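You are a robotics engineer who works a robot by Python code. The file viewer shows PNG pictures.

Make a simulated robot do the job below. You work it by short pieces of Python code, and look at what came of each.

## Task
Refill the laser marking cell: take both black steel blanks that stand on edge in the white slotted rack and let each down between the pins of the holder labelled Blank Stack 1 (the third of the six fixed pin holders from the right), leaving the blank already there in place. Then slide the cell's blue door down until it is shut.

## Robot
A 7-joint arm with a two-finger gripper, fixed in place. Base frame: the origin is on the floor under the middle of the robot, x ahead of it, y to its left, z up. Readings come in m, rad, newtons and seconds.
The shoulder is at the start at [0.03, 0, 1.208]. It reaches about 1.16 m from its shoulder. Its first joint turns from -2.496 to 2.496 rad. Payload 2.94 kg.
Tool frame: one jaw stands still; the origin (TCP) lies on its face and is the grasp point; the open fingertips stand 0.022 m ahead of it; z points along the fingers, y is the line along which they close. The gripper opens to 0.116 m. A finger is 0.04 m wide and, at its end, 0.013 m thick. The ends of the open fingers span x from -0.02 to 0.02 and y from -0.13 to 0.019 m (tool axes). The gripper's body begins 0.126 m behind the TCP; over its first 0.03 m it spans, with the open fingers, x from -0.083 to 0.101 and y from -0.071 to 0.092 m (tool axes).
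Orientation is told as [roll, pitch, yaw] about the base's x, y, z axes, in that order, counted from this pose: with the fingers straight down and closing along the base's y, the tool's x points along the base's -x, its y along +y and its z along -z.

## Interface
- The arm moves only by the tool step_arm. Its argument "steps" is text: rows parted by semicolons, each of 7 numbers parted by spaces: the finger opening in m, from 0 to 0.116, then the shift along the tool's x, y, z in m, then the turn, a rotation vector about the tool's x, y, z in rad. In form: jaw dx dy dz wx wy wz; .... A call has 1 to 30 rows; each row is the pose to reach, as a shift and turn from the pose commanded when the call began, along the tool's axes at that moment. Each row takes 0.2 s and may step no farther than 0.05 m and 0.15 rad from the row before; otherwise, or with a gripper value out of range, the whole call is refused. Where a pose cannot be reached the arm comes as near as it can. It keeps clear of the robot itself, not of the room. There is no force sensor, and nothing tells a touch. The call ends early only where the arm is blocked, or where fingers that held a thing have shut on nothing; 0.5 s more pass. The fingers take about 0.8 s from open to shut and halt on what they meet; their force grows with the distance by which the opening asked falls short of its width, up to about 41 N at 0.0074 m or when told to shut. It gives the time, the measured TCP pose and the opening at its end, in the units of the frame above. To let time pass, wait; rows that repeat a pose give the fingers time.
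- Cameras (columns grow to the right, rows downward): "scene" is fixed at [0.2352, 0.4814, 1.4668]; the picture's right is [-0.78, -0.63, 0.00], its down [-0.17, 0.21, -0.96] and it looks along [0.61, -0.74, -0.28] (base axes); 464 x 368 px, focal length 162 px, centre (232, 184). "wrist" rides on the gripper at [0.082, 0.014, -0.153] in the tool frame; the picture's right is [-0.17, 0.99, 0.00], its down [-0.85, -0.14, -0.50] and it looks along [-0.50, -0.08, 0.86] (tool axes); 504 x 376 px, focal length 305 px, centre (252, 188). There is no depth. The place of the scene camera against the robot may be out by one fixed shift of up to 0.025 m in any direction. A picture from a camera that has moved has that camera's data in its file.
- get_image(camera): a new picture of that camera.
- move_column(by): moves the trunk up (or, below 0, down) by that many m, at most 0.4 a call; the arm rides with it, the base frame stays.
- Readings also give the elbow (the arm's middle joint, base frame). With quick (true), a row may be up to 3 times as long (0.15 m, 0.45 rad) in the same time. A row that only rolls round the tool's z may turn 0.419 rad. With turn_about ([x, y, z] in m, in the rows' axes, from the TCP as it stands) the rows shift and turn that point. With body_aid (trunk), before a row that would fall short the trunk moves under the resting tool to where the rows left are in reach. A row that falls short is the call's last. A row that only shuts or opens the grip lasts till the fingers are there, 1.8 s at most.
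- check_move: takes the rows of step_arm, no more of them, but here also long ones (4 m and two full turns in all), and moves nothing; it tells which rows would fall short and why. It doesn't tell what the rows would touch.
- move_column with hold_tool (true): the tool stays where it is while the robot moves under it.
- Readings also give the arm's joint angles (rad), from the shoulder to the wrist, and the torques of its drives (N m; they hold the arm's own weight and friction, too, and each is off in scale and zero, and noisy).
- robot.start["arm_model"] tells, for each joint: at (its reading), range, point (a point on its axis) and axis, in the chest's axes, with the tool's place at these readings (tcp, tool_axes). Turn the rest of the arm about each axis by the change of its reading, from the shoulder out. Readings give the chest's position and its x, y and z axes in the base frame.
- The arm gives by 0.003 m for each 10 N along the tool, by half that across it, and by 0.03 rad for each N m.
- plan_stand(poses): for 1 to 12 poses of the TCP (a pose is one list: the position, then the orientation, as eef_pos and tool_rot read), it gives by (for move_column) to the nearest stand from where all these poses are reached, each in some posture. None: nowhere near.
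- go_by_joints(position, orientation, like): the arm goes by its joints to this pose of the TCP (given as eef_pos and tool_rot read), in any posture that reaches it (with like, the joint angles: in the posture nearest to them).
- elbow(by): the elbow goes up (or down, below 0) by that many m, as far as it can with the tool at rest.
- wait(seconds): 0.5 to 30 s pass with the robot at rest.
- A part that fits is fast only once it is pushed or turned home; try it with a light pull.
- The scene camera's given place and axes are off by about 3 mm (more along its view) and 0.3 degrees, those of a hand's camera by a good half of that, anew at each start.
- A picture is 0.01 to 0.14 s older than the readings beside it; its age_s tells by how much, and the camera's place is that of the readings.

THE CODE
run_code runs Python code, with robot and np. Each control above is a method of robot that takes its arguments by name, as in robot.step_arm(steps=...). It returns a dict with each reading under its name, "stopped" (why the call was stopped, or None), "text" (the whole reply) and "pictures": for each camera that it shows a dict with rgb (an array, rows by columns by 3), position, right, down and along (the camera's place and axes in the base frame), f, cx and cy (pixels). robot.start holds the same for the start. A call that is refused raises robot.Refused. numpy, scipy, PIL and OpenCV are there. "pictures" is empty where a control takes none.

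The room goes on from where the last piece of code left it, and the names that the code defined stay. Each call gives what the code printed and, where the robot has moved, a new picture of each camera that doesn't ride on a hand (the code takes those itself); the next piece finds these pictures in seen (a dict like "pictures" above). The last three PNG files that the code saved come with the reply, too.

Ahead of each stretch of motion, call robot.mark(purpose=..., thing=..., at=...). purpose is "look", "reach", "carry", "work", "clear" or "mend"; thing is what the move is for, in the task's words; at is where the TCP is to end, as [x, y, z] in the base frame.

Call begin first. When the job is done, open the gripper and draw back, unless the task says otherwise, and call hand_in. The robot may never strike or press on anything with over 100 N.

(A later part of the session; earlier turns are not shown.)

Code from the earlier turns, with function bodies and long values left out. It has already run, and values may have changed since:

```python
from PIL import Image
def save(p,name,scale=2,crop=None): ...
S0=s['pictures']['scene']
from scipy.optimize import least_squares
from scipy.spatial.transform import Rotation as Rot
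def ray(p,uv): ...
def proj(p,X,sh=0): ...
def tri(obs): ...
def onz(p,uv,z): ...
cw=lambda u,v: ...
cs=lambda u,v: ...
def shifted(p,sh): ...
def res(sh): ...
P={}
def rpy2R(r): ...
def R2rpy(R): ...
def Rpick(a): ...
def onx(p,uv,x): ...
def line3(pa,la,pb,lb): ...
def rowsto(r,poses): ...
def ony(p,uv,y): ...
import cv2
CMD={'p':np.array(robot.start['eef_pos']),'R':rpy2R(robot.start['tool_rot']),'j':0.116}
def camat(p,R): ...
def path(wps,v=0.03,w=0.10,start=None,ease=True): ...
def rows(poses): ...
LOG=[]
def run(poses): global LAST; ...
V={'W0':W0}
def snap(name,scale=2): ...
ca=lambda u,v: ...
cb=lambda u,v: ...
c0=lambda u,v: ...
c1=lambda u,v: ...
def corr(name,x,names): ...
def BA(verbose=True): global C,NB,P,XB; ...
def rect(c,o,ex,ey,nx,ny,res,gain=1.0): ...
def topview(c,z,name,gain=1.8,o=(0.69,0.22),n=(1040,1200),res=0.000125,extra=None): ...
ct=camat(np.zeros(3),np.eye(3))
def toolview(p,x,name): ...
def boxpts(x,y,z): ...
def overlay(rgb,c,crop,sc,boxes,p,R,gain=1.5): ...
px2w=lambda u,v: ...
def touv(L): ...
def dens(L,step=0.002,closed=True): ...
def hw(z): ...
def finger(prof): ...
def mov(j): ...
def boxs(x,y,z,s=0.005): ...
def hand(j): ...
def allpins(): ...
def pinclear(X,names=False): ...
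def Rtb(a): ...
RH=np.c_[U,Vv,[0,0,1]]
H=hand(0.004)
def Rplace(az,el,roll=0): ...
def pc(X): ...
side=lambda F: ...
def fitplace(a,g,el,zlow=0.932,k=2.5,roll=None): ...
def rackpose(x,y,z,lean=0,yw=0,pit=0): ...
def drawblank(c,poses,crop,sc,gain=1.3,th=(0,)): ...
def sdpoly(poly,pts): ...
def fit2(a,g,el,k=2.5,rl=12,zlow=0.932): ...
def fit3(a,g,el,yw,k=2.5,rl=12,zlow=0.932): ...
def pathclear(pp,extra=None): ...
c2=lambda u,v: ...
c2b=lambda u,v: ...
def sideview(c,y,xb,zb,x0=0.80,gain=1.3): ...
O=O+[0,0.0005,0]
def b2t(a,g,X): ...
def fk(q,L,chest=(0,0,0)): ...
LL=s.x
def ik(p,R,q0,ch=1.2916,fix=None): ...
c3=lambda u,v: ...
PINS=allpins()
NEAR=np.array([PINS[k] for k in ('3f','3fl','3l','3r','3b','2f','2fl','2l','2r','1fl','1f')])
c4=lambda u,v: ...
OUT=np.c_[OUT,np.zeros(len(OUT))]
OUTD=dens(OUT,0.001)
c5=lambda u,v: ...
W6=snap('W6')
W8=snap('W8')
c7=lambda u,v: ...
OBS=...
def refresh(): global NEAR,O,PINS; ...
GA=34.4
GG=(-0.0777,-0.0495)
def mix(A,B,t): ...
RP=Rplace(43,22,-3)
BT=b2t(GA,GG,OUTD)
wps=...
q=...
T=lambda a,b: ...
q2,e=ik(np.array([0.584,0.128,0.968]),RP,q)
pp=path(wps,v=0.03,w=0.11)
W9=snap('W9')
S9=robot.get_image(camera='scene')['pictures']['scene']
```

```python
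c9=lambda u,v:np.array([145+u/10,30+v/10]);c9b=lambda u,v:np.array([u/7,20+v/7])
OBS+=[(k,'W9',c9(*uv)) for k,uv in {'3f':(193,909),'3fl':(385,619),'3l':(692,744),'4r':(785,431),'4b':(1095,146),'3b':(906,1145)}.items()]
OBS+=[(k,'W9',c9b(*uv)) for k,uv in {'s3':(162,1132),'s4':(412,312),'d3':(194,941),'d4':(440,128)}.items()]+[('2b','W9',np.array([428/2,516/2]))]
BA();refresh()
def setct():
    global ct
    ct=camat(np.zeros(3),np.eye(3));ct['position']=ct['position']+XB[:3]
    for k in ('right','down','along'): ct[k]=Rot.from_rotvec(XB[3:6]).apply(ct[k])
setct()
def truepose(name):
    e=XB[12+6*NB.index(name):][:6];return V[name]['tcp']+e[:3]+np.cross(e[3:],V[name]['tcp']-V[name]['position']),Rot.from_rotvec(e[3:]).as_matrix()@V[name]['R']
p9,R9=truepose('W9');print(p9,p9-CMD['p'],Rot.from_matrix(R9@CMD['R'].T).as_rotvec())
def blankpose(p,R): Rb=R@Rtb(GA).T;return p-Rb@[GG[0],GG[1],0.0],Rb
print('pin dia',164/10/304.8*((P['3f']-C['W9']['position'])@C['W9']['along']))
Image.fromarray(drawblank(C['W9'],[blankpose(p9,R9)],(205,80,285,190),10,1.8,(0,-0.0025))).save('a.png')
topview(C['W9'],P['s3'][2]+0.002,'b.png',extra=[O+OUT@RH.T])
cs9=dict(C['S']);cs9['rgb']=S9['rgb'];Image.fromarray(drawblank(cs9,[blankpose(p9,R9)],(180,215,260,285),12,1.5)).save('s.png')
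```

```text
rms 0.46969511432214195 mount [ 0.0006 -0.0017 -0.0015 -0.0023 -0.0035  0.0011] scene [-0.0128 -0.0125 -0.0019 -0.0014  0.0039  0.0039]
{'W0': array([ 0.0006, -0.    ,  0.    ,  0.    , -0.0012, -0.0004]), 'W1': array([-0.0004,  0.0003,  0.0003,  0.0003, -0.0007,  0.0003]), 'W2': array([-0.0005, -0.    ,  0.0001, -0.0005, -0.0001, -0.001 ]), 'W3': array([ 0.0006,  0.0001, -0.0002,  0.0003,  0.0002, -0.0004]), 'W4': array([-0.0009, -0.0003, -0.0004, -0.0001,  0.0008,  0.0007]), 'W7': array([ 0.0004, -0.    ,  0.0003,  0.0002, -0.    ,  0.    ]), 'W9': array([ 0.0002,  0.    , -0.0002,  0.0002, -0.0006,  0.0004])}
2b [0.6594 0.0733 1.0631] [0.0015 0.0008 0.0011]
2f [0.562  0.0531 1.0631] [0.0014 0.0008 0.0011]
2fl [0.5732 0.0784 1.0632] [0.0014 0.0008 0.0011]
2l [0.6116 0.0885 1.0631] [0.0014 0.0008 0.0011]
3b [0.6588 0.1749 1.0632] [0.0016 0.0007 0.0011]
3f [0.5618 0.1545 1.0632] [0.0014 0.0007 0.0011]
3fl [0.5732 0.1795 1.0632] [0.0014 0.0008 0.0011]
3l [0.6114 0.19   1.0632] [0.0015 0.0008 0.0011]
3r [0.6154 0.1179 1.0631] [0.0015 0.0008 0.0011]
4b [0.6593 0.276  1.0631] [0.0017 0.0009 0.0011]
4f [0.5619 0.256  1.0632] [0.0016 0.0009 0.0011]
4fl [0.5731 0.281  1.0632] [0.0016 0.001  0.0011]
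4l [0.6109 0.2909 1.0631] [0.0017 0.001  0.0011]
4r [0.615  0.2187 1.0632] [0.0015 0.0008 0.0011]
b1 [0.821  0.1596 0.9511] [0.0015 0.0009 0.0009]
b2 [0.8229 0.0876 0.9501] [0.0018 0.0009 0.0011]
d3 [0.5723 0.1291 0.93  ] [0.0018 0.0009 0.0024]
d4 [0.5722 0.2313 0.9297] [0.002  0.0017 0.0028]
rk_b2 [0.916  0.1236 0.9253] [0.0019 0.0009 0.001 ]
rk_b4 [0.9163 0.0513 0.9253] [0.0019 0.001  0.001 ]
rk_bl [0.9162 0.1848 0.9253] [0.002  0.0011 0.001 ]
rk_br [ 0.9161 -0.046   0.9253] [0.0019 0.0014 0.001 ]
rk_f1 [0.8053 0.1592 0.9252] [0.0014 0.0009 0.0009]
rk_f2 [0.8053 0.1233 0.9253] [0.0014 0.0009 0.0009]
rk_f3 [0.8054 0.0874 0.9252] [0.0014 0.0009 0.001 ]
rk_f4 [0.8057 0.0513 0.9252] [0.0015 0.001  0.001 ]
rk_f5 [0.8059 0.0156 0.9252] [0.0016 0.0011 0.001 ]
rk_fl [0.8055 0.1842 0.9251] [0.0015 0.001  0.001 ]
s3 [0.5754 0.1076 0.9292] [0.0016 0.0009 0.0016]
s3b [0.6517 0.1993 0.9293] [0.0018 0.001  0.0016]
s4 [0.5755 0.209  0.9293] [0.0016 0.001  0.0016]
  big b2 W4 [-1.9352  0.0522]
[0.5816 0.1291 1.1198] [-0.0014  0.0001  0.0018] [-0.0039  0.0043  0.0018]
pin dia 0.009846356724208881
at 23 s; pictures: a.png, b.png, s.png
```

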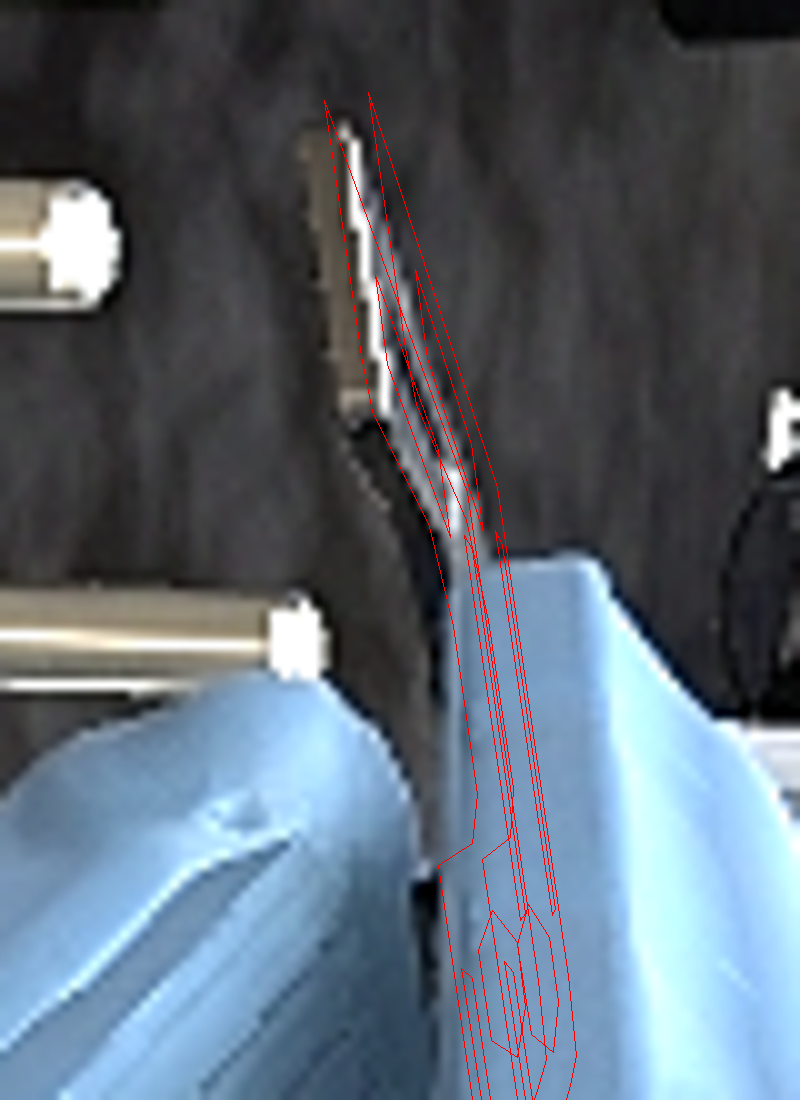

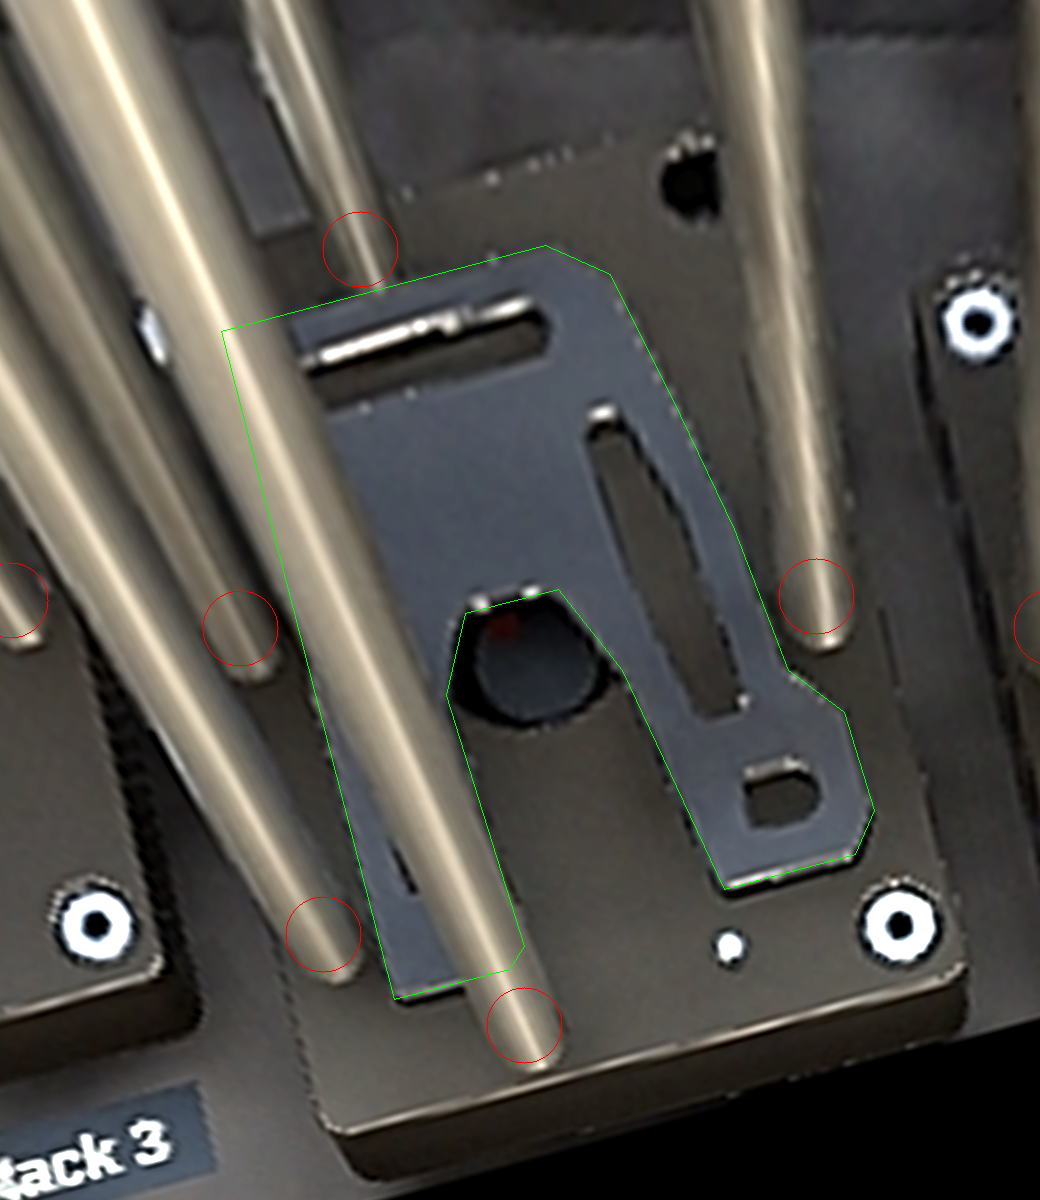

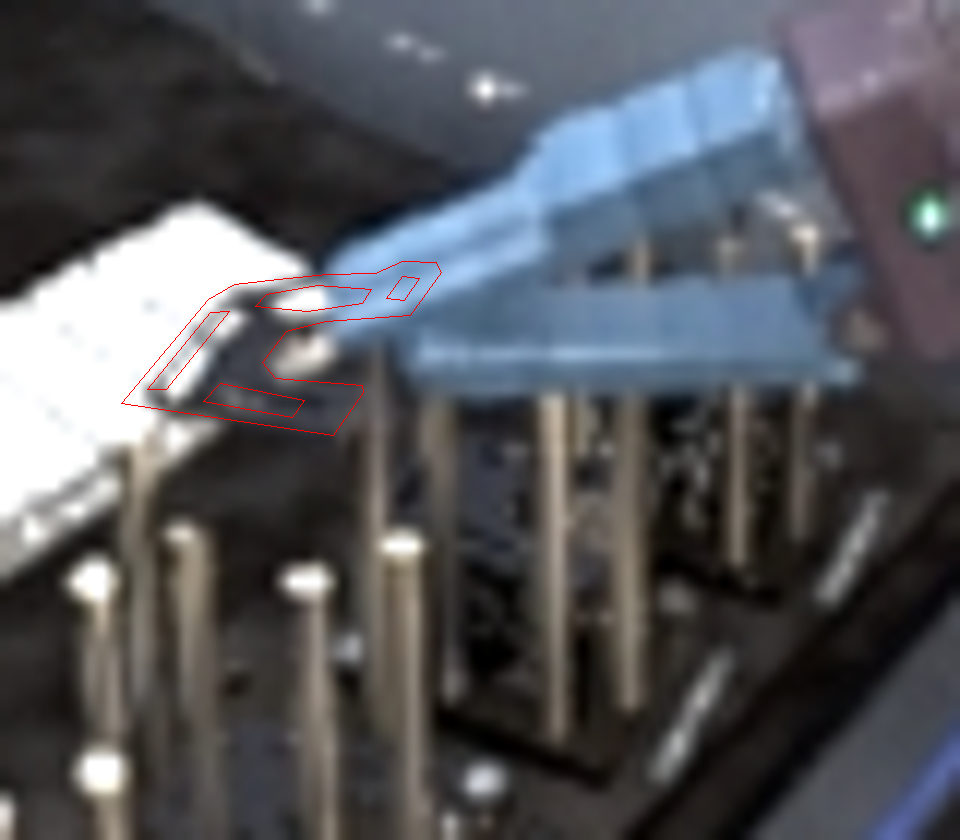

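```python
def avgsnap(n=6):
    return np.mean([robot.get_image(camera='wrist')['pictures']['wrist']['rgb'].astype(float) for _ in range(n)],0)
A9=avgsnap()
def tiles(items,name,r=12,sc=16):
    out=[]
    for rgb,uv,g in items:
        u,v=int(uv[0]),int(uv[1]);im=np.array(Image.fromarray(np.clip(rgb*g,0,255).astype(np.uint8)).crop((u-r,v-r,u+r,v+r)).resize((2*r*sc,)*2,Image.BICUBIC))
        c=((np.array(uv)-[u-r,v-r])*sc).astype(int);cv2.drawMarker(im,(int(c[0]),int(c[1])),(255,0,0),cv2.MARKER_CROSS,32,1);out.append(im)
    while len(out)%3: out.append(out[0]*0)
    Image.fromarray(np.vstack([np.hstack(out[i:i+3]) for i in range(0,len(out),3)])).save(name)
F9=dict(A=(237.5,92.8),B=(241.5,120.0),C=(247.6,168.0));F8=dict(A=(305.1,44.7),B=(310.6,82.2),C=(320.2,145.2))
tiles([(A9,F9[k],2.5) for k in 'ABC']+[(W8['rgb'],F8[k],1.6) for k in 'ABC'],'a.png')
save(W6,'b.png',6,(100,0,345,180))
```

```text
at 23 s; pictures: a.png, b.png
```

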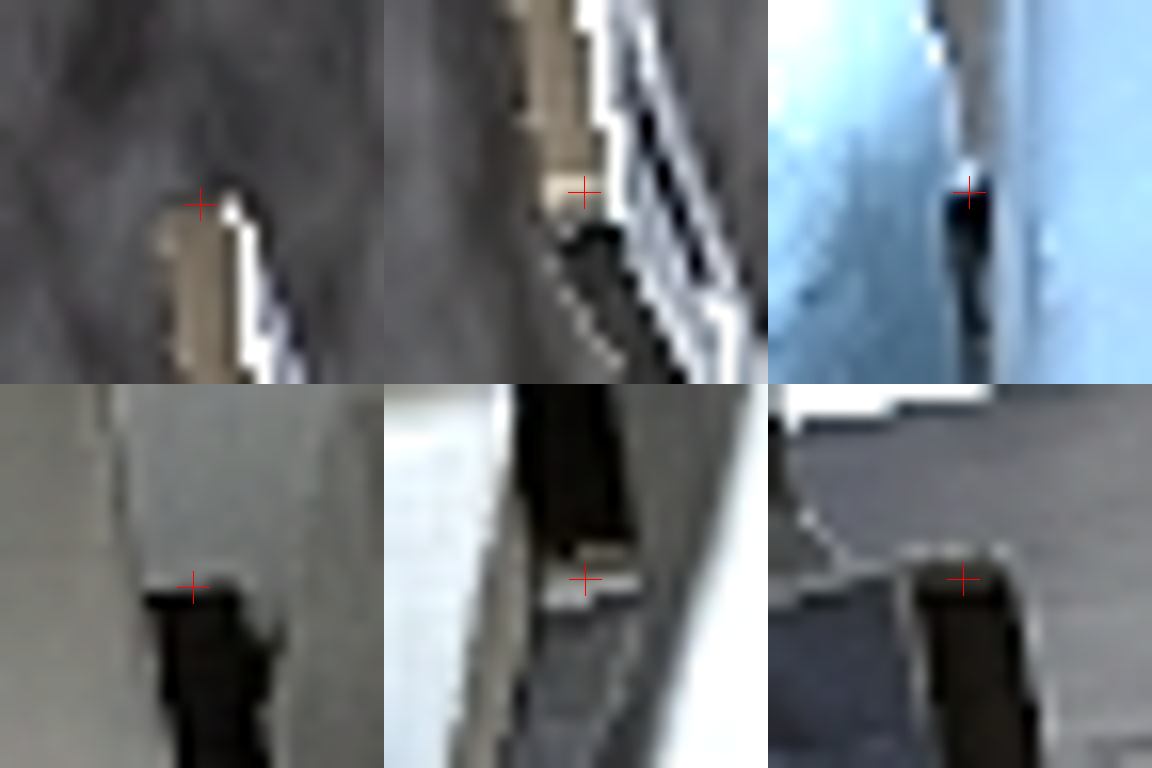

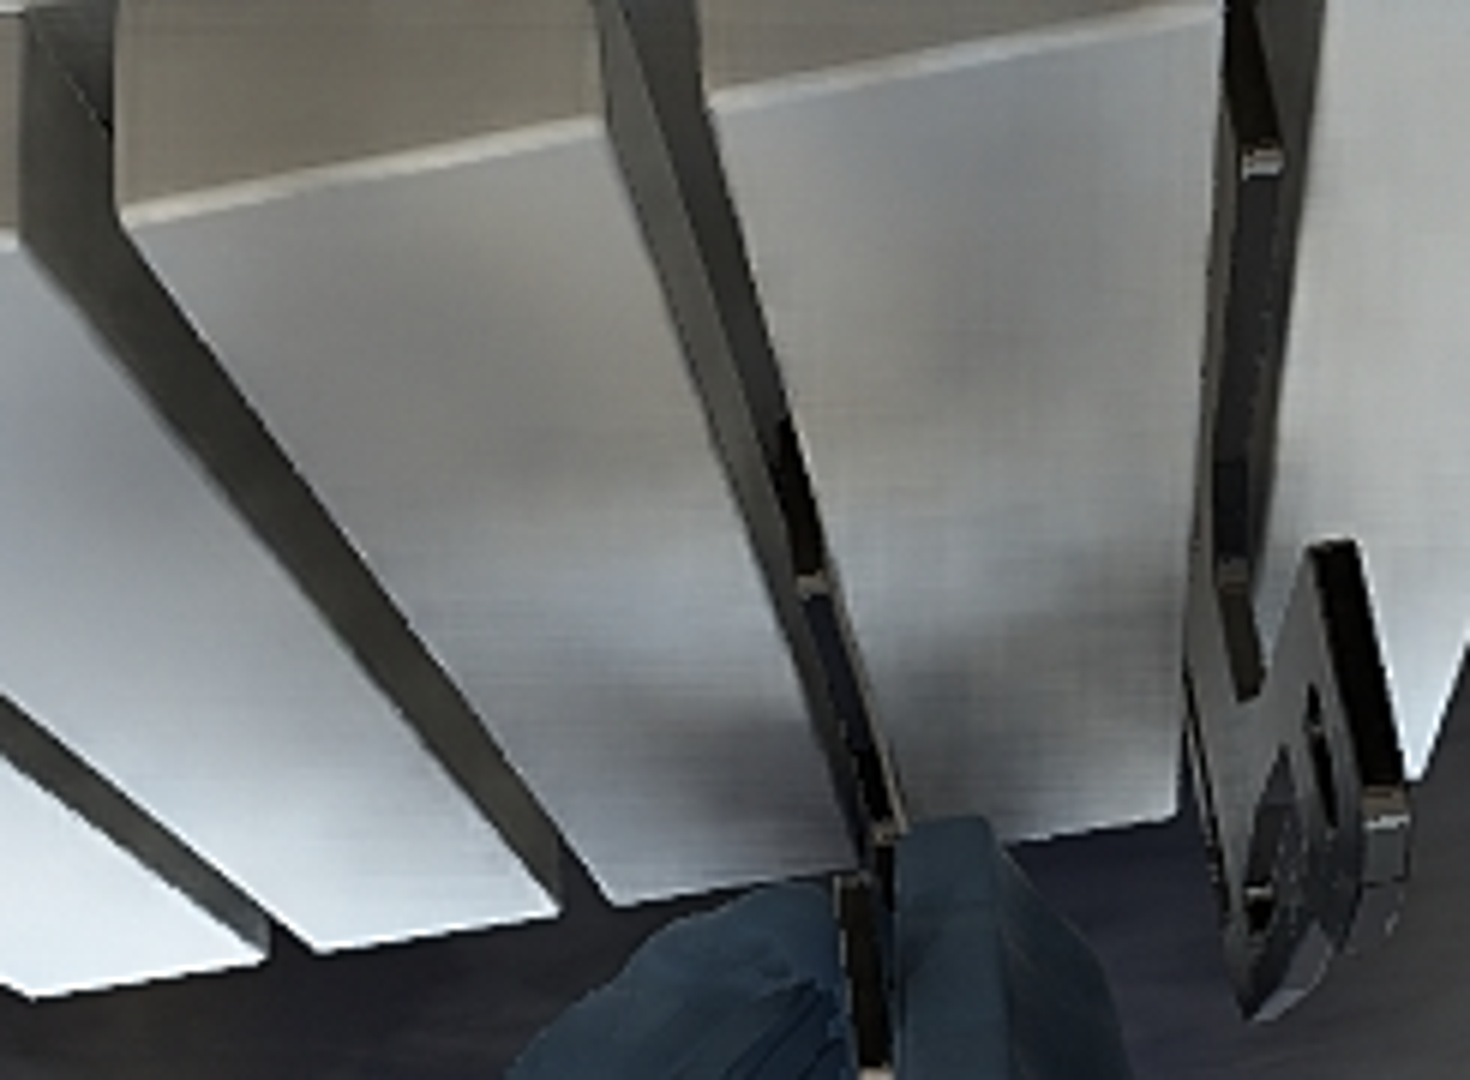

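```python
c6=lambda u,v:np.array([100+u/6,v/6])
OBS=[o for o in OBS if not(o[0]=='b2' and o[1]=='W4')]
OBS+=[(k,'W6',c6(*uv)) for k,uv in {'rk_f2':(656,104),'rk_f3':(66,219),'rk_b4':(291,958),'b1':(1333,540),'b1B':(1262,159)}.items()]
OBS+=[('b1B','W4',c4(1033,439)),('b1B','W3',c3(1037,166)),('b1B','W2',c2(992,364)),('b1B','W7',c7(752,382))]
BA(False);setct();refresh();print(dict(zip(NB,XB[12:12+6*len(NB)].reshape(-1,6))))
print(P['b1'],P['b1B'],'A',ony(C['W7'],c7(719,161),P['b1'][1]),onx(C['W7'],c7(719,161),P['b1B'][0]-0.0005))
zA=onx(C['W7'],c7(719,161),P['b1B'][0]-0.0005)[2];zB=P['b1B'][2];zC=P['b1'][2]
print('init W3',onz(C['W3'],c3(148,176),zA),onz(C['W3'],c3(161,331),zB),onz(C['W3'],c3(198,616),zC))
print('W4',onz(C['W4'],c4(156,420),zA),onz(C['W4'],c4(180,585),zB),onz(C['W4'],c4(222,880),zC))
print('W6',onz(C['W6'],c6(788,418),zA),onz(C['W6'],c6(812,583),zB),onz(C['W6'],c6(854,877),zC))
print('W7',onz(C['W7'],c7(315,620),zB),onz(C['W7'],c7(362,895),zC))
xB=P['b1B'][0];xC=P['b1'][0]
TPL=np.array([[-0.0833+(xB-0.0005-xC),0,0],[-0.0833+(xB-xC),zA-zB,0],[-0.0833,zA-zC,0]]);print(TPL)
def fitgrip(F,a):
    def f(x): return (proj(ct,(TPL-[x[0],x[1],x[2]])@Rtb(a))-np.array(F)).ravel()
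    s=least_squares(f,[-0.078,-0.05,0.002],x_scale=0.001);return s.x,s.fun
F9=[(237.5,92.8),(241.3,120.1),(248.3,167.2)]
for a in (34,34.4,35): print(a,fitgrip(F9,a))
print('first grip',fitgrip([c5(284,419),c5(301,585),c5(343,878)],45.9))
```

```text
rms 0.41454742352194307 mount [ 0.0005 -0.0017 -0.0016 -0.0019 -0.0028  0.0008] scene [-0.0126 -0.0126 -0.0022 -0.0019  0.0041  0.0037]
{'W0': array([ 0.0007, -0.    ,  0.    ,  0.0001, -0.0013, -0.0004]), 'W1': array([-0.0004,  0.0003,  0.0003,  0.0003, -0.0006,  0.0003]), 'W2': array([-0.0007, -0.    , -0.    , -0.0005,  0.0001, -0.0009]), 'W3': array([ 0.0003, -0.    , -0.0003,  0.0003,  0.0004, -0.0004]), 'W4': array([-0.0007, -0.0002, -0.0007, -0.0004,  0.0008,  0.0005]), 'W6': array([ 0.0003,  0.0001,  0.0007,  0.0001, -0.0003,  0.0003]), 'W7': array([ 0.0004, -0.0001,  0.0001,  0.0003,  0.    , -0.    ]), 'W9': array([ 0.0001,  0.    , -0.0002,  0.0002, -0.0005,  0.0003])}
[0.8205 0.1594 0.9511] [0.8181 0.1594 0.9248] A [0.8172 0.1594 0.9088] [0.8176 0.1595 0.9086]
init W3 [0.8178 0.0873 0.9086] [0.8182 0.0869 0.9248] [0.8212 0.0871 0.9511]
W4 [0.8175 0.0881 0.9086] [0.818  0.0885 0.9248] [0.8207 0.0889 0.9511]
W6 [0.8564 0.1235 0.9086] [0.8568 0.1239 0.9248] [0.8592 0.1243 0.9511]
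W7 [0.8569 0.1221 0.9248] [0.8574 0.1228 0.9511]
[[-0.0862  0.      0.    ]
 [-0.0857 -0.0162  0.    ]
 [-0.0833 -0.0425  0.    ]]
34 (array([-0.0788, -0.0494,  0.0025]), array([-0.0957, -0.3124,  0.1158,  0.505 , -0.0205, -0.1944]))
34.4 (array([-0.0784, -0.0493,  0.0025]), array([-0.0731, -0.3003,  0.1157,  0.4796, -0.043 , -0.181 ]))
35 (array([-0.0777, -0.0491,  0.0024]), array([-0.0389, -0.282 ,  0.1156,  0.4415, -0.077 , -0.1611]))
first grip (array([-0.0544, -0.0511,  0.0023]), array([-0.0536,  0.0386,  0.4207, -0.1021, -0.3568,  0.0624]))
at 23 s; pictures: none, as the robot has not moved
```

```python
PR=0.005;GG=(-0.0776,-0.0498);GA=34.4
def b2t(a,g,X): return (X-[g[0],g[1],0.0025])@Rtb(a)
BT=b2t(GA,GG,OUTD)
NK=('3f','3fl','3l','3r','3b','2f','2fl','2l','2r','1fl','1f')
def report(p,R,j=0.004):
    q=np.array([p[0],p[1],0.97]);Hh=hand(j);X=q+np.vstack([Hh['fix'],Hh['mov'],Hh['body'],Hh['cam']])@R.T
    h=pc(X)*1000;b=1000*(sdpoly((q+b2t(GA,GG,OUT)@R.T)[:,:2],NEAR[:5,:2])-PR)
    print('blank',dict(zip(NK,map(float,b.round(1)))),'hand',{k:float(v.round(1)) for k,v in zip(NK,h) if v<12},'low %.4f'%(p+BT@R.T)[:,2].min(),'jaw low %.4f'%(p+Hh['mov']@R.T)[:,2].min())
for el in (22,26,30):
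  for yw in (-4,-5,-6):
    f=fit3(GA,GG,el,yw,k=2.2);print(el,yw,'az %.1f roll %.1f'%f[2:4],f[0],end=' ');report(f[0],f[1])
p9,R9=truepose('W9');report(p9,R9)
def plan_view(p,R,name='a.png'):
    res=0.00016;im=np.full((1100,1150,3),255,np.uint8);g=lambda X:np.c_[(0.21-X[:,1])/res,(0.68-X[:,0])/res].astype(np.int32)
    for c in g(NEAR): cv2.circle(im,tuple(map(int,c)),int(PR/res),(0,0,0),-1)
    cv2.polylines(im,[g(O+OUT@RH.T)],True,(160,160,160),2);cv2.polylines(im,[g(p+b2t(GA,GG,OUT)@R.T)],True,(255,0,0),2)
    for k,c in (('fix',(0,0,255)),('mov',(0,160,0))): cv2.polylines(im,[cv2.convexHull(g(p+H[k]@R.T))],True,c,1)
    Image.fromarray(im).save(name)
f=fit3(GA,GG,24,-5,k=2.2);plan_view(f[0],f[1])
```

```text
22 -4 az 44.6 roll -1.6 [0.583  0.1264 0.9688] blank {'3f': 1.2, '3fl': 1.2, '3l': 5.9, '3r': 1.2, '3b': 6.1} hand {'3r': 7.2, '2f': 11.2, '2fl': 3.1} low 0.9320 jaw low 0.9445
22 -5 az 42.9 roll -5.2 [0.5823 0.127  0.9686] blank {'3f': 1.2, '3fl': 1.2, '3l': 6.7, '3r': 1.2, '3b': 5.4} hand {'3f': 10.5, '3r': 7.6, '2f': 11.5, '2fl': 3.3} low 0.9320 jaw low 0.9434
22 -6 az 41.3 roll -8.4 [0.5816 0.1276 0.9684] blank {'3f': 1.3, '3fl': 1.3, '3l': 7.6, '3r': 1.3, '3b': 4.8} hand {'3f': 9.0, '3r': 8.0, '2f': 12.0, '2fl': 3.6} low 0.9320 jaw low 0.9425
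26 -4 az 44.5 roll -1.7 [0.5834 0.1271 0.9746] blank {'3f': 1.3, '3fl': 1.3, '3l': 6.6, '3r': 1.3, '3b': 7.7} hand {'3f': 11.8, '3r': 7.3, '2f': 11.4, '2fl': 3.4} low 0.9320 jaw low 0.9508
26 -5 az 42.7 roll -5.4 [0.5827 0.1277 0.9744] blank {'3f': 1.4, '3fl': 1.4, '3l': 7.5, '3r': 1.4, '3b': 6.9} hand {'3f': 10.1, '3r': 7.7, '2f': 11.8, '2fl': 3.7} low 0.9320 jaw low 0.9497
26 -6 az 40.9 roll -8.7 [0.5821 0.1283 0.9742] blank {'3f': 1.5, '3fl': 1.5, '3l': 8.4, '3r': 1.5, '3b': 6.2} hand {'3f': 8.5, '3r': 8.2, '2fl': 4.0} low 0.9320 jaw low 0.9488
30 -4 az 44.4 roll -1.8 [0.5837 0.1277 0.9802] blank {'3f': 1.4, '3fl': 1.4, '3l': 7.4, '3r': 1.4, '3b': 9.7} hand {'3f': 11.5, '3r': 7.5, '2f': 11.7, '2fl': 3.1} low 0.9320 jaw low 0.9570
30 -5 az 42.4 roll -5.6 [0.5832 0.1284 0.98  ] blank {'3f': 1.5, '3fl': 1.5, '3l': 8.4, '3r': 1.5, '3b': 8.7} hand {'3f': 9.6, '3r': 7.9, '2fl': 4.0} low 0.9320 jaw low 0.9559
30 -6 az 40.5 roll -9.0 [0.5826 0.1291 0.9798] blank {'3f': 1.7, '3fl': 1.7, '3l': 9.3, '3r': 1.7, '3b': 7.9} hand {'3f': 7.9, '3r': 8.3, '2fl': 4.3} low 0.9320 jaw low 0.9550
blank {'3f': 2.5, '3fl': -1.4, '3l': 4.3, '3r': 3.4, '3b': 6.2} hand {'3f': 8.9, '3r': 9.7, '2fl': 6.4} low 1.0826 jaw low 1.0952
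at 23 s; pictures: a.png
```

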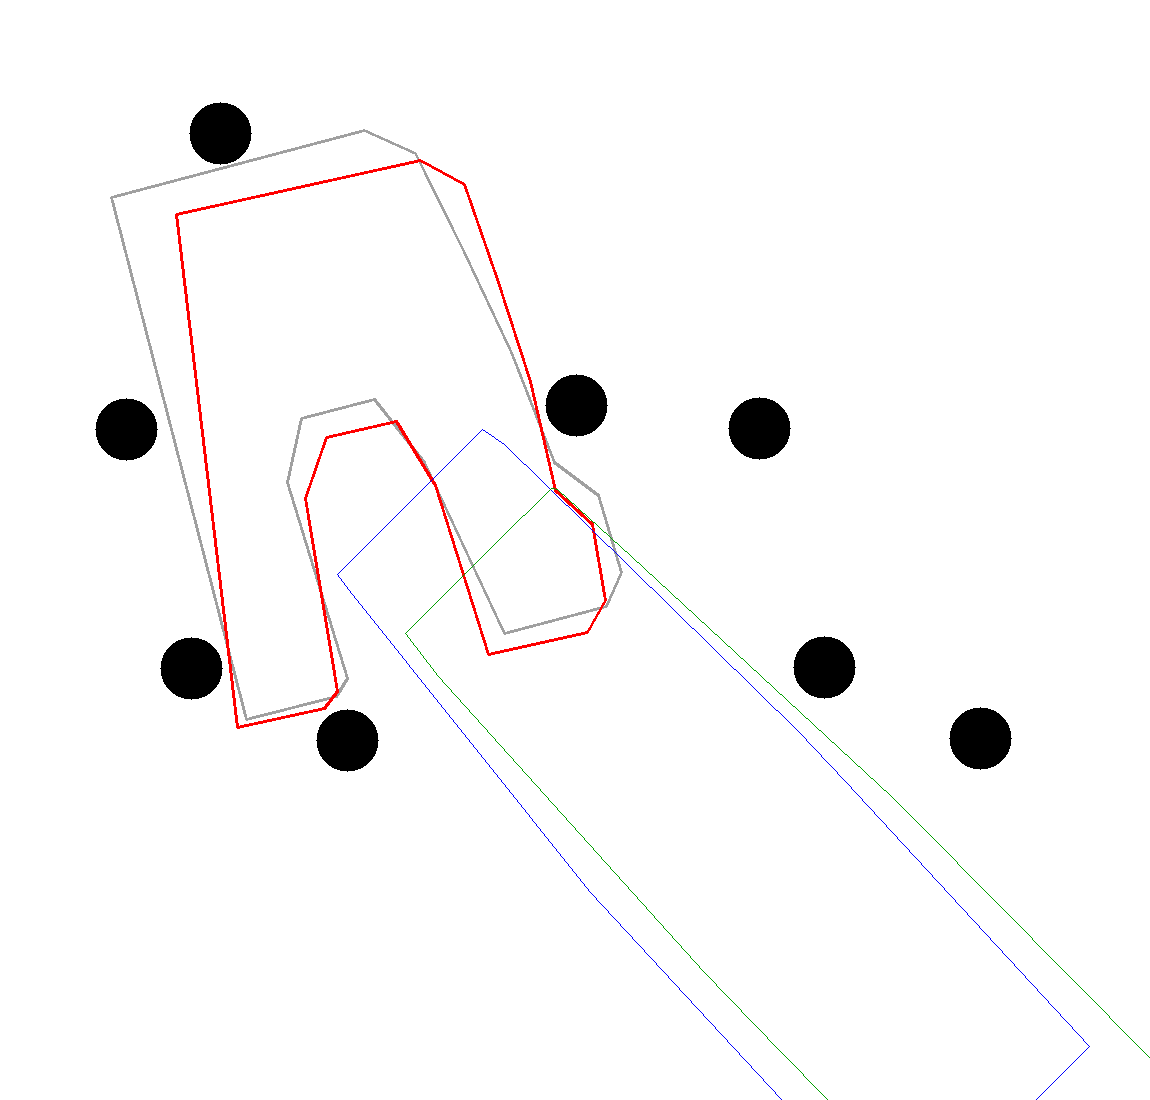

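```python
f=fit3(GA,GG,24,-5.5,k=2.2);PT,RT=f[0],f[1];print(PT,f[2:4]);report(PT,RT)
pp=path([(0,(PT[0]+0.0007,PT[1],1.083),RT)],v=0.014)
run(pp);W10=snap('W10');save(W10,'a.png',10,(170,40,280,160))
report(W10['tcp'],W10['R'])
cc=corr('W10',XB,NB);print({k:((proj(cc,P[k])-[170,40])*10).round() for k in ('3f','3fl','3l','4r','4b')})
```

```text
[0.5822 0.1276 0.9715] (np.float64(41.92797376784907), np.float64(-6.9173055917691695))
blank {'3f': 1.3, '3fl': 1.3, '3l': 7.5, '3r': 1.3, '3b': 5.8} hand {'3f': 9.5, '3r': 7.9, '2f': 11.9, '2fl': 3.6} low 0.9320 jaw low 0.9461
t 24.3 pos [0.5816, 0.1282, 1.0848] err [-0.0013  0.0006  0.0018] roterr [ 0.0014  0.0003 -0.0022] w 0.0034 
 q [0.178, 0.332, 0.473, 0.602, -1.278, -0.237, 0.841] tau [-0.25, -16.41, 0.01, 1.92, -0.98, -1.64, -0.01] elbow [0.3277, -0.1941, 1.3835] chest [0.002, -0.0001, 1.2929]
blank {'3f': 1.4, '3fl': 0.7, '3l': 6.9, '3r': 2.0, '3b': 6.2} hand {'3f': 8.7, '3r': 8.7, '2fl': 4.6} low 1.0454 jaw low 1.0595
{'3f': array([517., 777.]), '3fl': array([699., 471.]), '3l': array([929., 614.]), '4r': array([1032.,  281.]), '4b': array([1303.,  -10.])}
at 24 s; pictures: scene, W10.png, a.png
```

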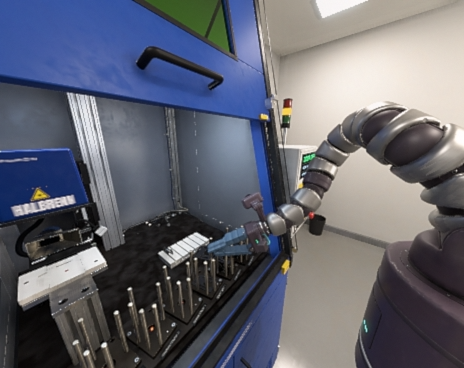

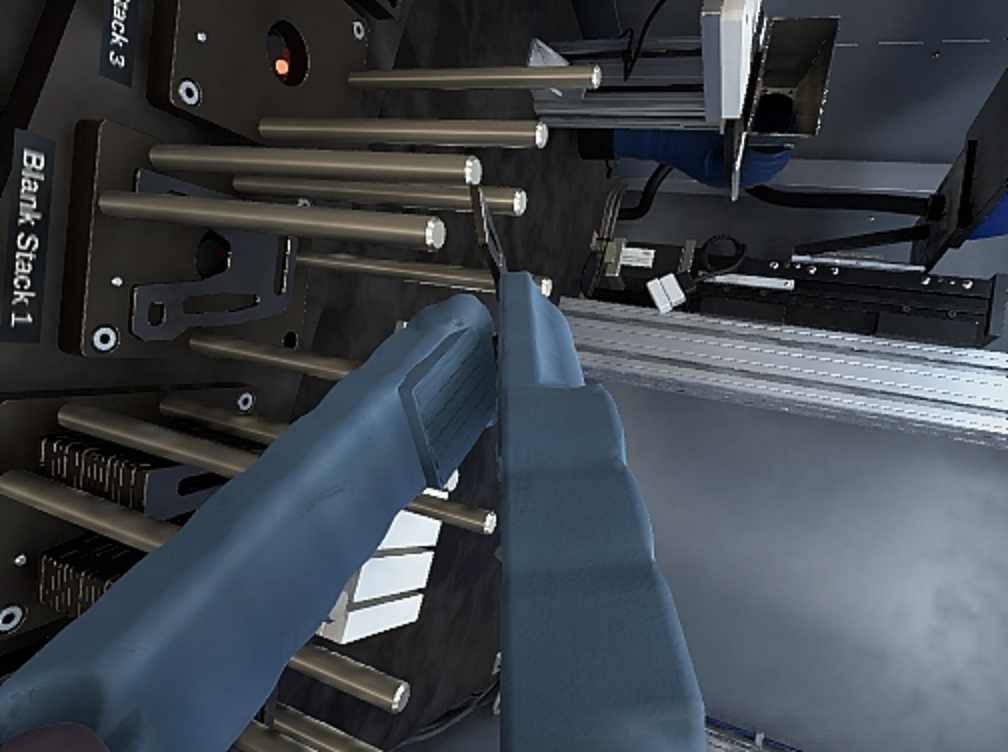

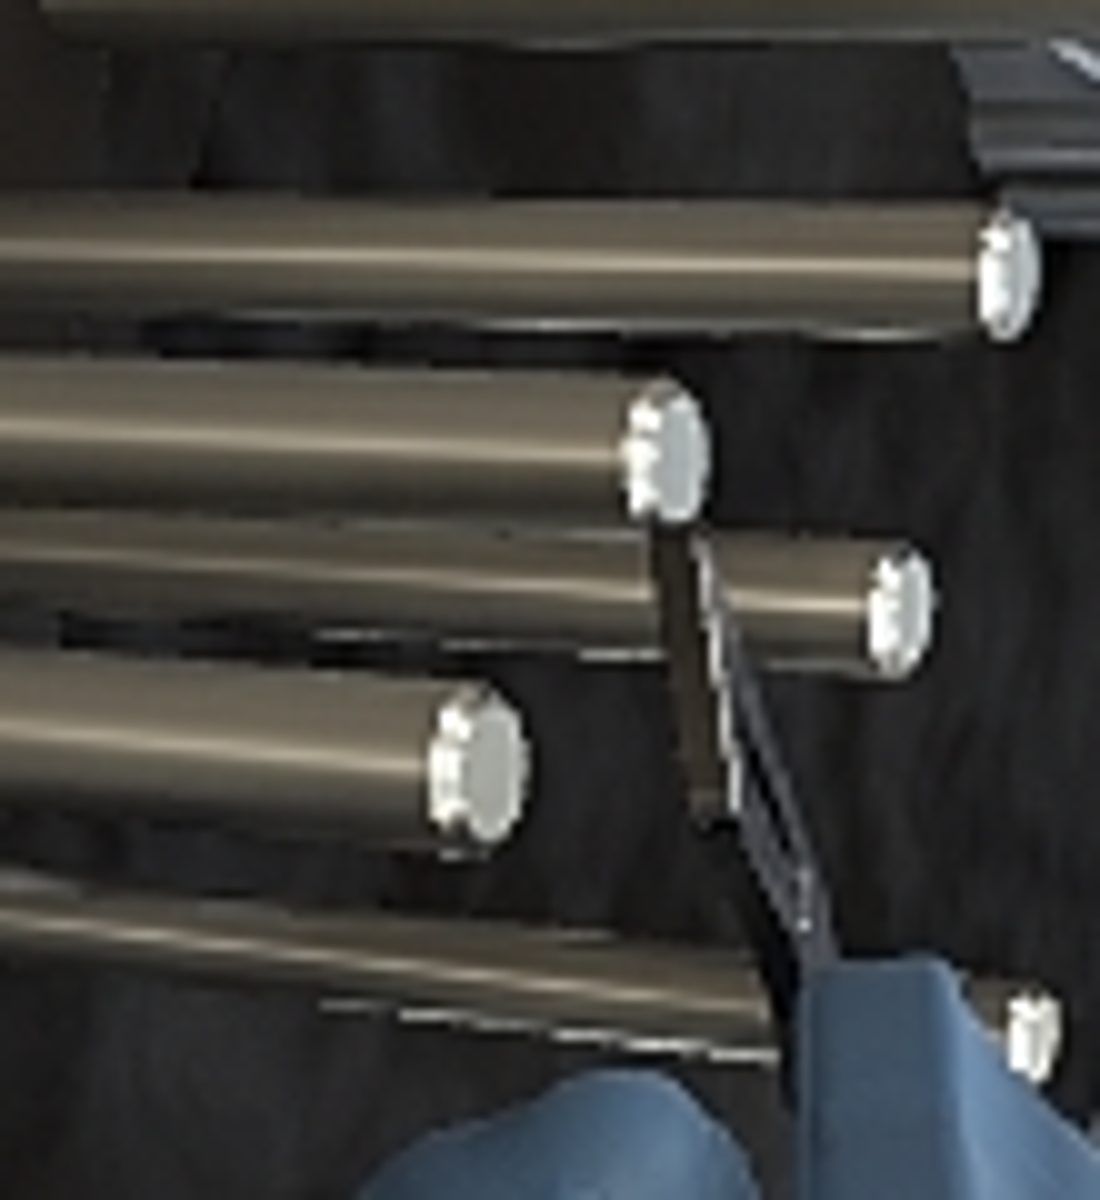

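```python
c10=lambda u,v:np.array([170+u/10,40+v/10])
def ring(p,uv,r=8):
    g=p['rgb'].astype(float).mean(2);u,v=np.round(uv).astype(int)
    w=g[v-r-2:v+r+2,u-r:u+r];w=cv2.resize(w,None,fx=8,fy=8,interpolation=cv2.INTER_CUBIC);m=(w>(np.median(w)+w.max())/2).astype(np.uint8)
    c=max(cv2.findContours(m,cv2.RETR_EXTERNAL,cv2.CHAIN_APPROX_NONE)[0],key=cv2.contourArea);M=cv2.moments(cv2.convexHull(c))
    return np.array([u-r+(M['m10']/M['m00']+.5)/8,v-r-2+(M['m01']/M['m00']+.5)/8])
OBS+=[(k,'W10',c10(*uv)) for k,uv in {'3f':(497,769),'3fl':(682,457),'3l':(912,609),'4r':(1020,272),'3b':(1043,1035)}.items()]
OBS+=[(k,'W10',ring(W10,proj(cc,P[k]))) for k in ('s3','s4')];print(OBS[-2:])
BA(False);setct();refresh();p,R=truepose('W10');print(p,p-CMD['p'],Rot.from_matrix(R@CMD['R'].T).as_rotvec());print(fitgrip(F9,34.4));report(p,R)
f=fit3(GA,GG,24,-5.5,k=2.2);PT,RT=f[0],f[1];print(PT,f[2:4],P['3f'],P['s3'])
```

```text
[('s3', 'W10', array([ 52.2874, 169.4194])), ('s4', 'W10', array([94.4907, 46.3297]))]
rms 0.42693543520662186 mount [ 0.0008 -0.0013 -0.0016 -0.002  -0.0027  0.0009] scene [-0.013  -0.0123 -0.0019 -0.0015  0.0046  0.0039]
[0.5824 0.1282 1.0851] [-0.0005  0.0006  0.0021] [ 0.0021 -0.0004 -0.0021]
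(array([-0.0782, -0.0496,  0.002 ]), array([-0.0769, -0.2994,  0.115 ,  0.4792, -0.0385, -0.1815]))
blank {'3f': 2.0, '3fl': 1.3, '3l': 7.4, '3r': 1.4, '3b': 5.0} hand {'3f': 9.7, '3r': 7.6, '2f': 11.8, '2fl': 3.3} low 1.0458 jaw low 1.0598
[0.5817 0.128  0.9715] (np.float64(41.99332307459514), np.float64(-6.610883090587929)) [0.5611 0.1547 1.0632] [0.5748 0.1078 0.9289]
at 24 s; pictures: none, as the robot has not moved
```

```python
pp=path([(0,CMD['p']+[-0.0003,0,-0.04],CMD['R'])],v=0.009)
run(pp);W11=snap('W11');save(W11,'a.png',7,(170,30,350,170))
report(W11['tcp'],W11['R'])
```

```text
t 26.0 pos [0.5826, 0.1289, 1.0435] err [0.     0.0013 0.0005] roterr [ 0.0057 -0.0011 -0.0078] w 0.0034 
 q [0.136, 0.374, 0.454, 0.581, -1.312, -0.276, 0.883] tau [-0.21, -9.51, -1.61, 4.77, -1.04, 2.91, -0.14] elbow [0.3439, -0.1855, 1.3523] chest [0.003, -0.0015, 1.2937]
blank {'3f': 2.9, '3fl': 0.6, '3l': 6.8, '3r': 1.8, '3b': 4.4} hand {'3f': 9.4, '3r': 7.8, '2fl': 3.8} low 1.0044 jaw low 1.0182
at 26 s; pictures: scene, W11.png, a.png
```

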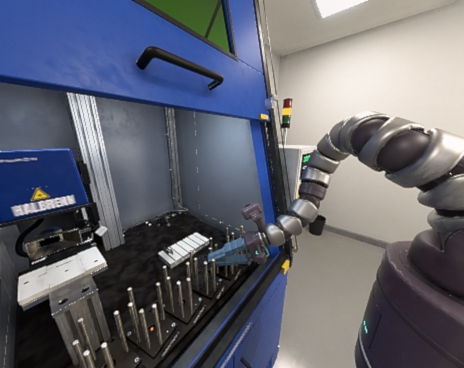

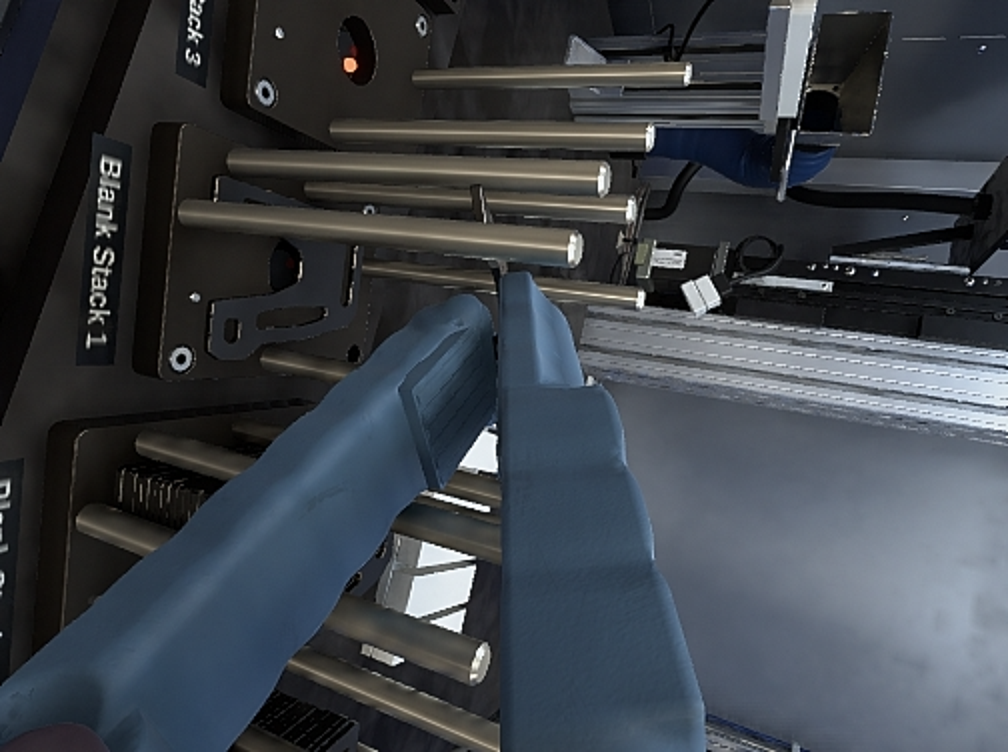

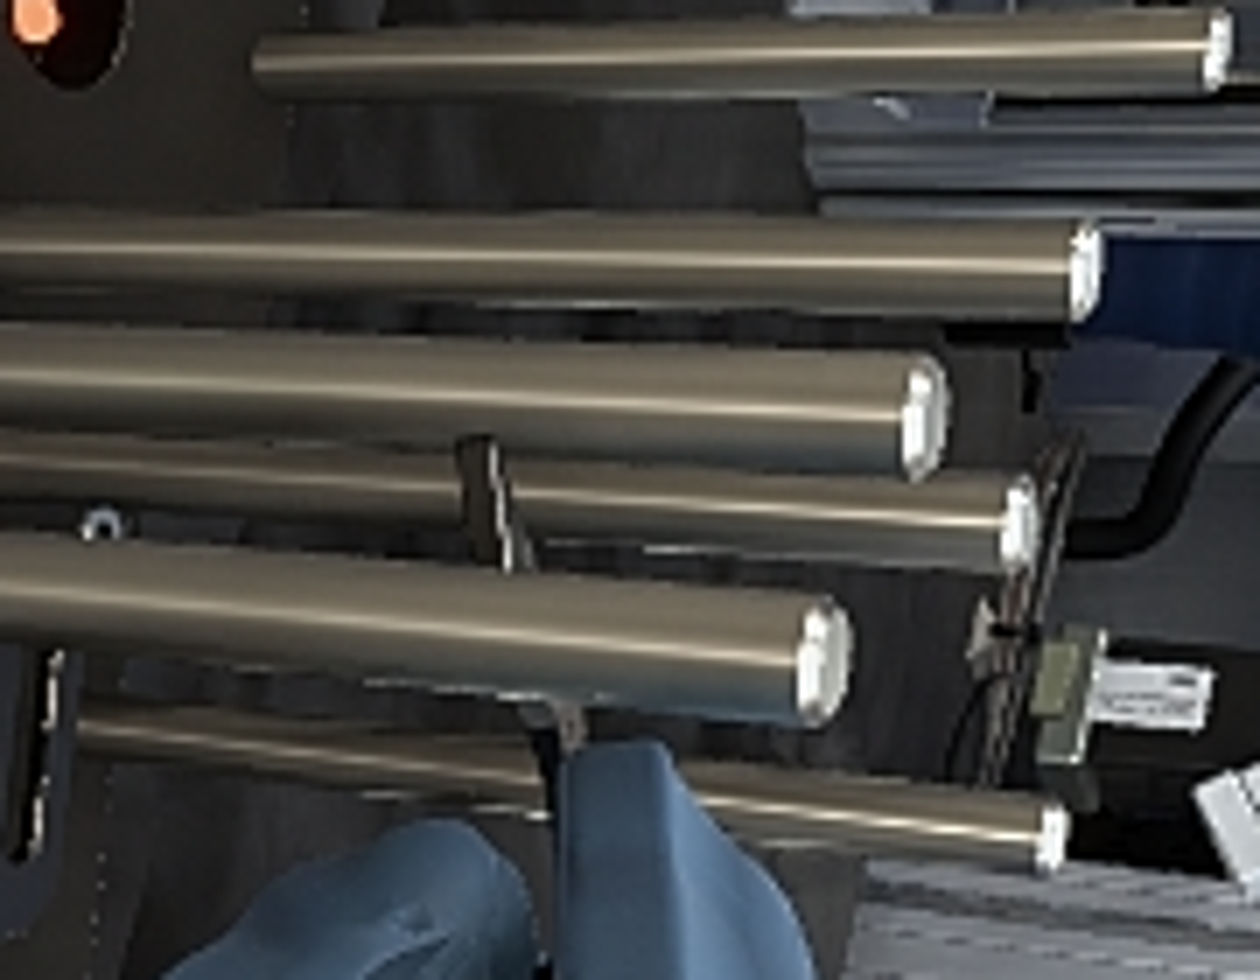

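```python
c11=lambda u,v:np.array([170+u/7,30+v/7]);cc=corr('W11',XB,NB)
OBS+=[(k,'W11',c11(*uv)) for k,uv in {'3f':(838,661),'3fl':(935,417),'3l':(1028,523),'4r':(1095,272),'4b':(1224,48),'3b':(1059,838)}.items()]
OBS+=[(k,'W11',ring(W11,proj(cc,P[k]),9)) for k in ('s3','s4')]
BA(False);setct();refresh();p,R=truepose('W11');print(p,p-CMD['p'],Rot.from_matrix(R@CMD['R'].T).as_rotvec());report(p,R)
for k,X in hand(0.004).items(): print(k,pinclear(p+X@R.T,True))
def jac(q,xt):
    J=[]
    for i in range(7):
        d=np.zeros(7);d[i]=1e-5;a,A,_=fk(q+d,LL);b,B,_=fk(q-d,LL);J.append((a+A@xt-b-B@xt)/2e-5)
    return np.array(J)
def gfeat(q):
    J=[]
    for i in range(7):
        d=np.zeros(7);d[i]=1e-5;g=lambda q:(lambda a,A,pts:np.r_[pts[[2,4,6,8,10,12],2],a[2],A[2]])(*fk(q,LL));J.append((g(q+d)-g(q-d))/2e-5)
    return np.array(J)
free=[robot.start]+[LOG[i] for i in (0,1,2,4,8,9)]
A=np.vstack([gfeat(np.array(d['joint angles'])) for d in free]);b=np.concatenate([d['joint torques'] for d in free])
GM=np.linalg.lstsq(A,b,rcond=1e-3)[0];print((A@GM-b).reshape(-1,7).round(1))
def dtau(d): return np.array(d['joint torques'])-gfeat(np.array(d['joint angles']))@GM
dt=dtau(LAST);print('dt',dt,dtau(LOG[-2]));q=np.array(LAST['joint angles'])
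Wt=1/np.array([0.5,1.5,0.7,0.7,0.15,0.3,0.05])
for k,z in (('3fl',1.025),('3f',1.035),('3r',1.033),('2fl',1.025),('2fl',1.063),('2f',1.025),('2f',1.063),('1fl',1.063)):
    xt=R.T@(np.r_[PINS[k][:2],z]-p);J=jac(q,xt);F=np.linalg.lstsq(-J*Wt[:,None],dt*Wt,rcond=None)[0];print(k,z,F.round(1),np.linalg.norm((J@F+dt)*Wt).round(1))
S11=robot.get_image(camera='scene')['pictures']['scene'];save(S11,'s.png',9,(175,190,305,300))
```

```text
rms 0.43055457430035143 mount [ 0.0009 -0.0012 -0.0015 -0.002  -0.0027  0.0011] scene [-0.0131 -0.0121 -0.0019 -0.0015  0.0046  0.0039]
[0.5828 0.1289 1.0438] [0.0002 0.0013 0.0008] [ 0.0067 -0.0011 -0.0083]
blank {'3f': 3.0, '3fl': 0.8, '3l': 7.0, '3r': 1.6, '3b': 4.3} hand {'3f': 9.7, '3r': 7.6, '2fl': 3.6} low 1.0048 jaw low 1.0185
fix (np.float64(7.4), '2fl')
mov (np.float64(3.6), '2fl')
body (np.float64(51.3), '2f')
cam (np.float64(111.3), '2f')
ball (np.float64(118.5), '1f')
box (np.float64(53.0), '1f')
[[ 0.   2.9 -0.4 -0.6 -0.3 -1.7 -0. ]
 [ 0.5  2.2 -0.1 -0.6 -0.   1.1 -0.1]
 [ 0.5  0.1  0.1 -1.3 -0.   1.  -0. ]
 [-0.1 -1.3  0.  -2.   0.5 -0.1 -0.2]
 [-0.5  0.7 -0.5 -0.3  0.6  0.1 -0.1]
 [ 0.4  0.3 -1.  -0.8  1.1  0.6  1. ]
 [ 0.3 -0.5 -0.7  0.1  1.   1.   1. ]]
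dt [-0.21    8.0526 -1.0617  2.5937 -0.9451  3.4388 -1.0966] [-0.25    0.5481  0.709  -0.1111 -1.0472 -0.9879 -0.9633]
3fl 1.025 [ 1.3 -1.6  4.4] 20.2
3f 1.035 [ 1.9 -1.1  4. ] 20.9
3r 1.033 [ 6.4  1.6 -2. ] 23.6
2fl 1.025 [ 5.7  2.2 -2.5] 25.2
2fl 1.063 [ 7.   1.3 -2.2] 23.6
2f 1.025 [ 6.5  2.8 -4.3] 25.6
2f 1.063 [ 7.   1.3 -3.3] 24.4
1fl 1.063 [ 4.5 -1.5 -5.2] 23.3
at 26 s; pictures: s.png
```

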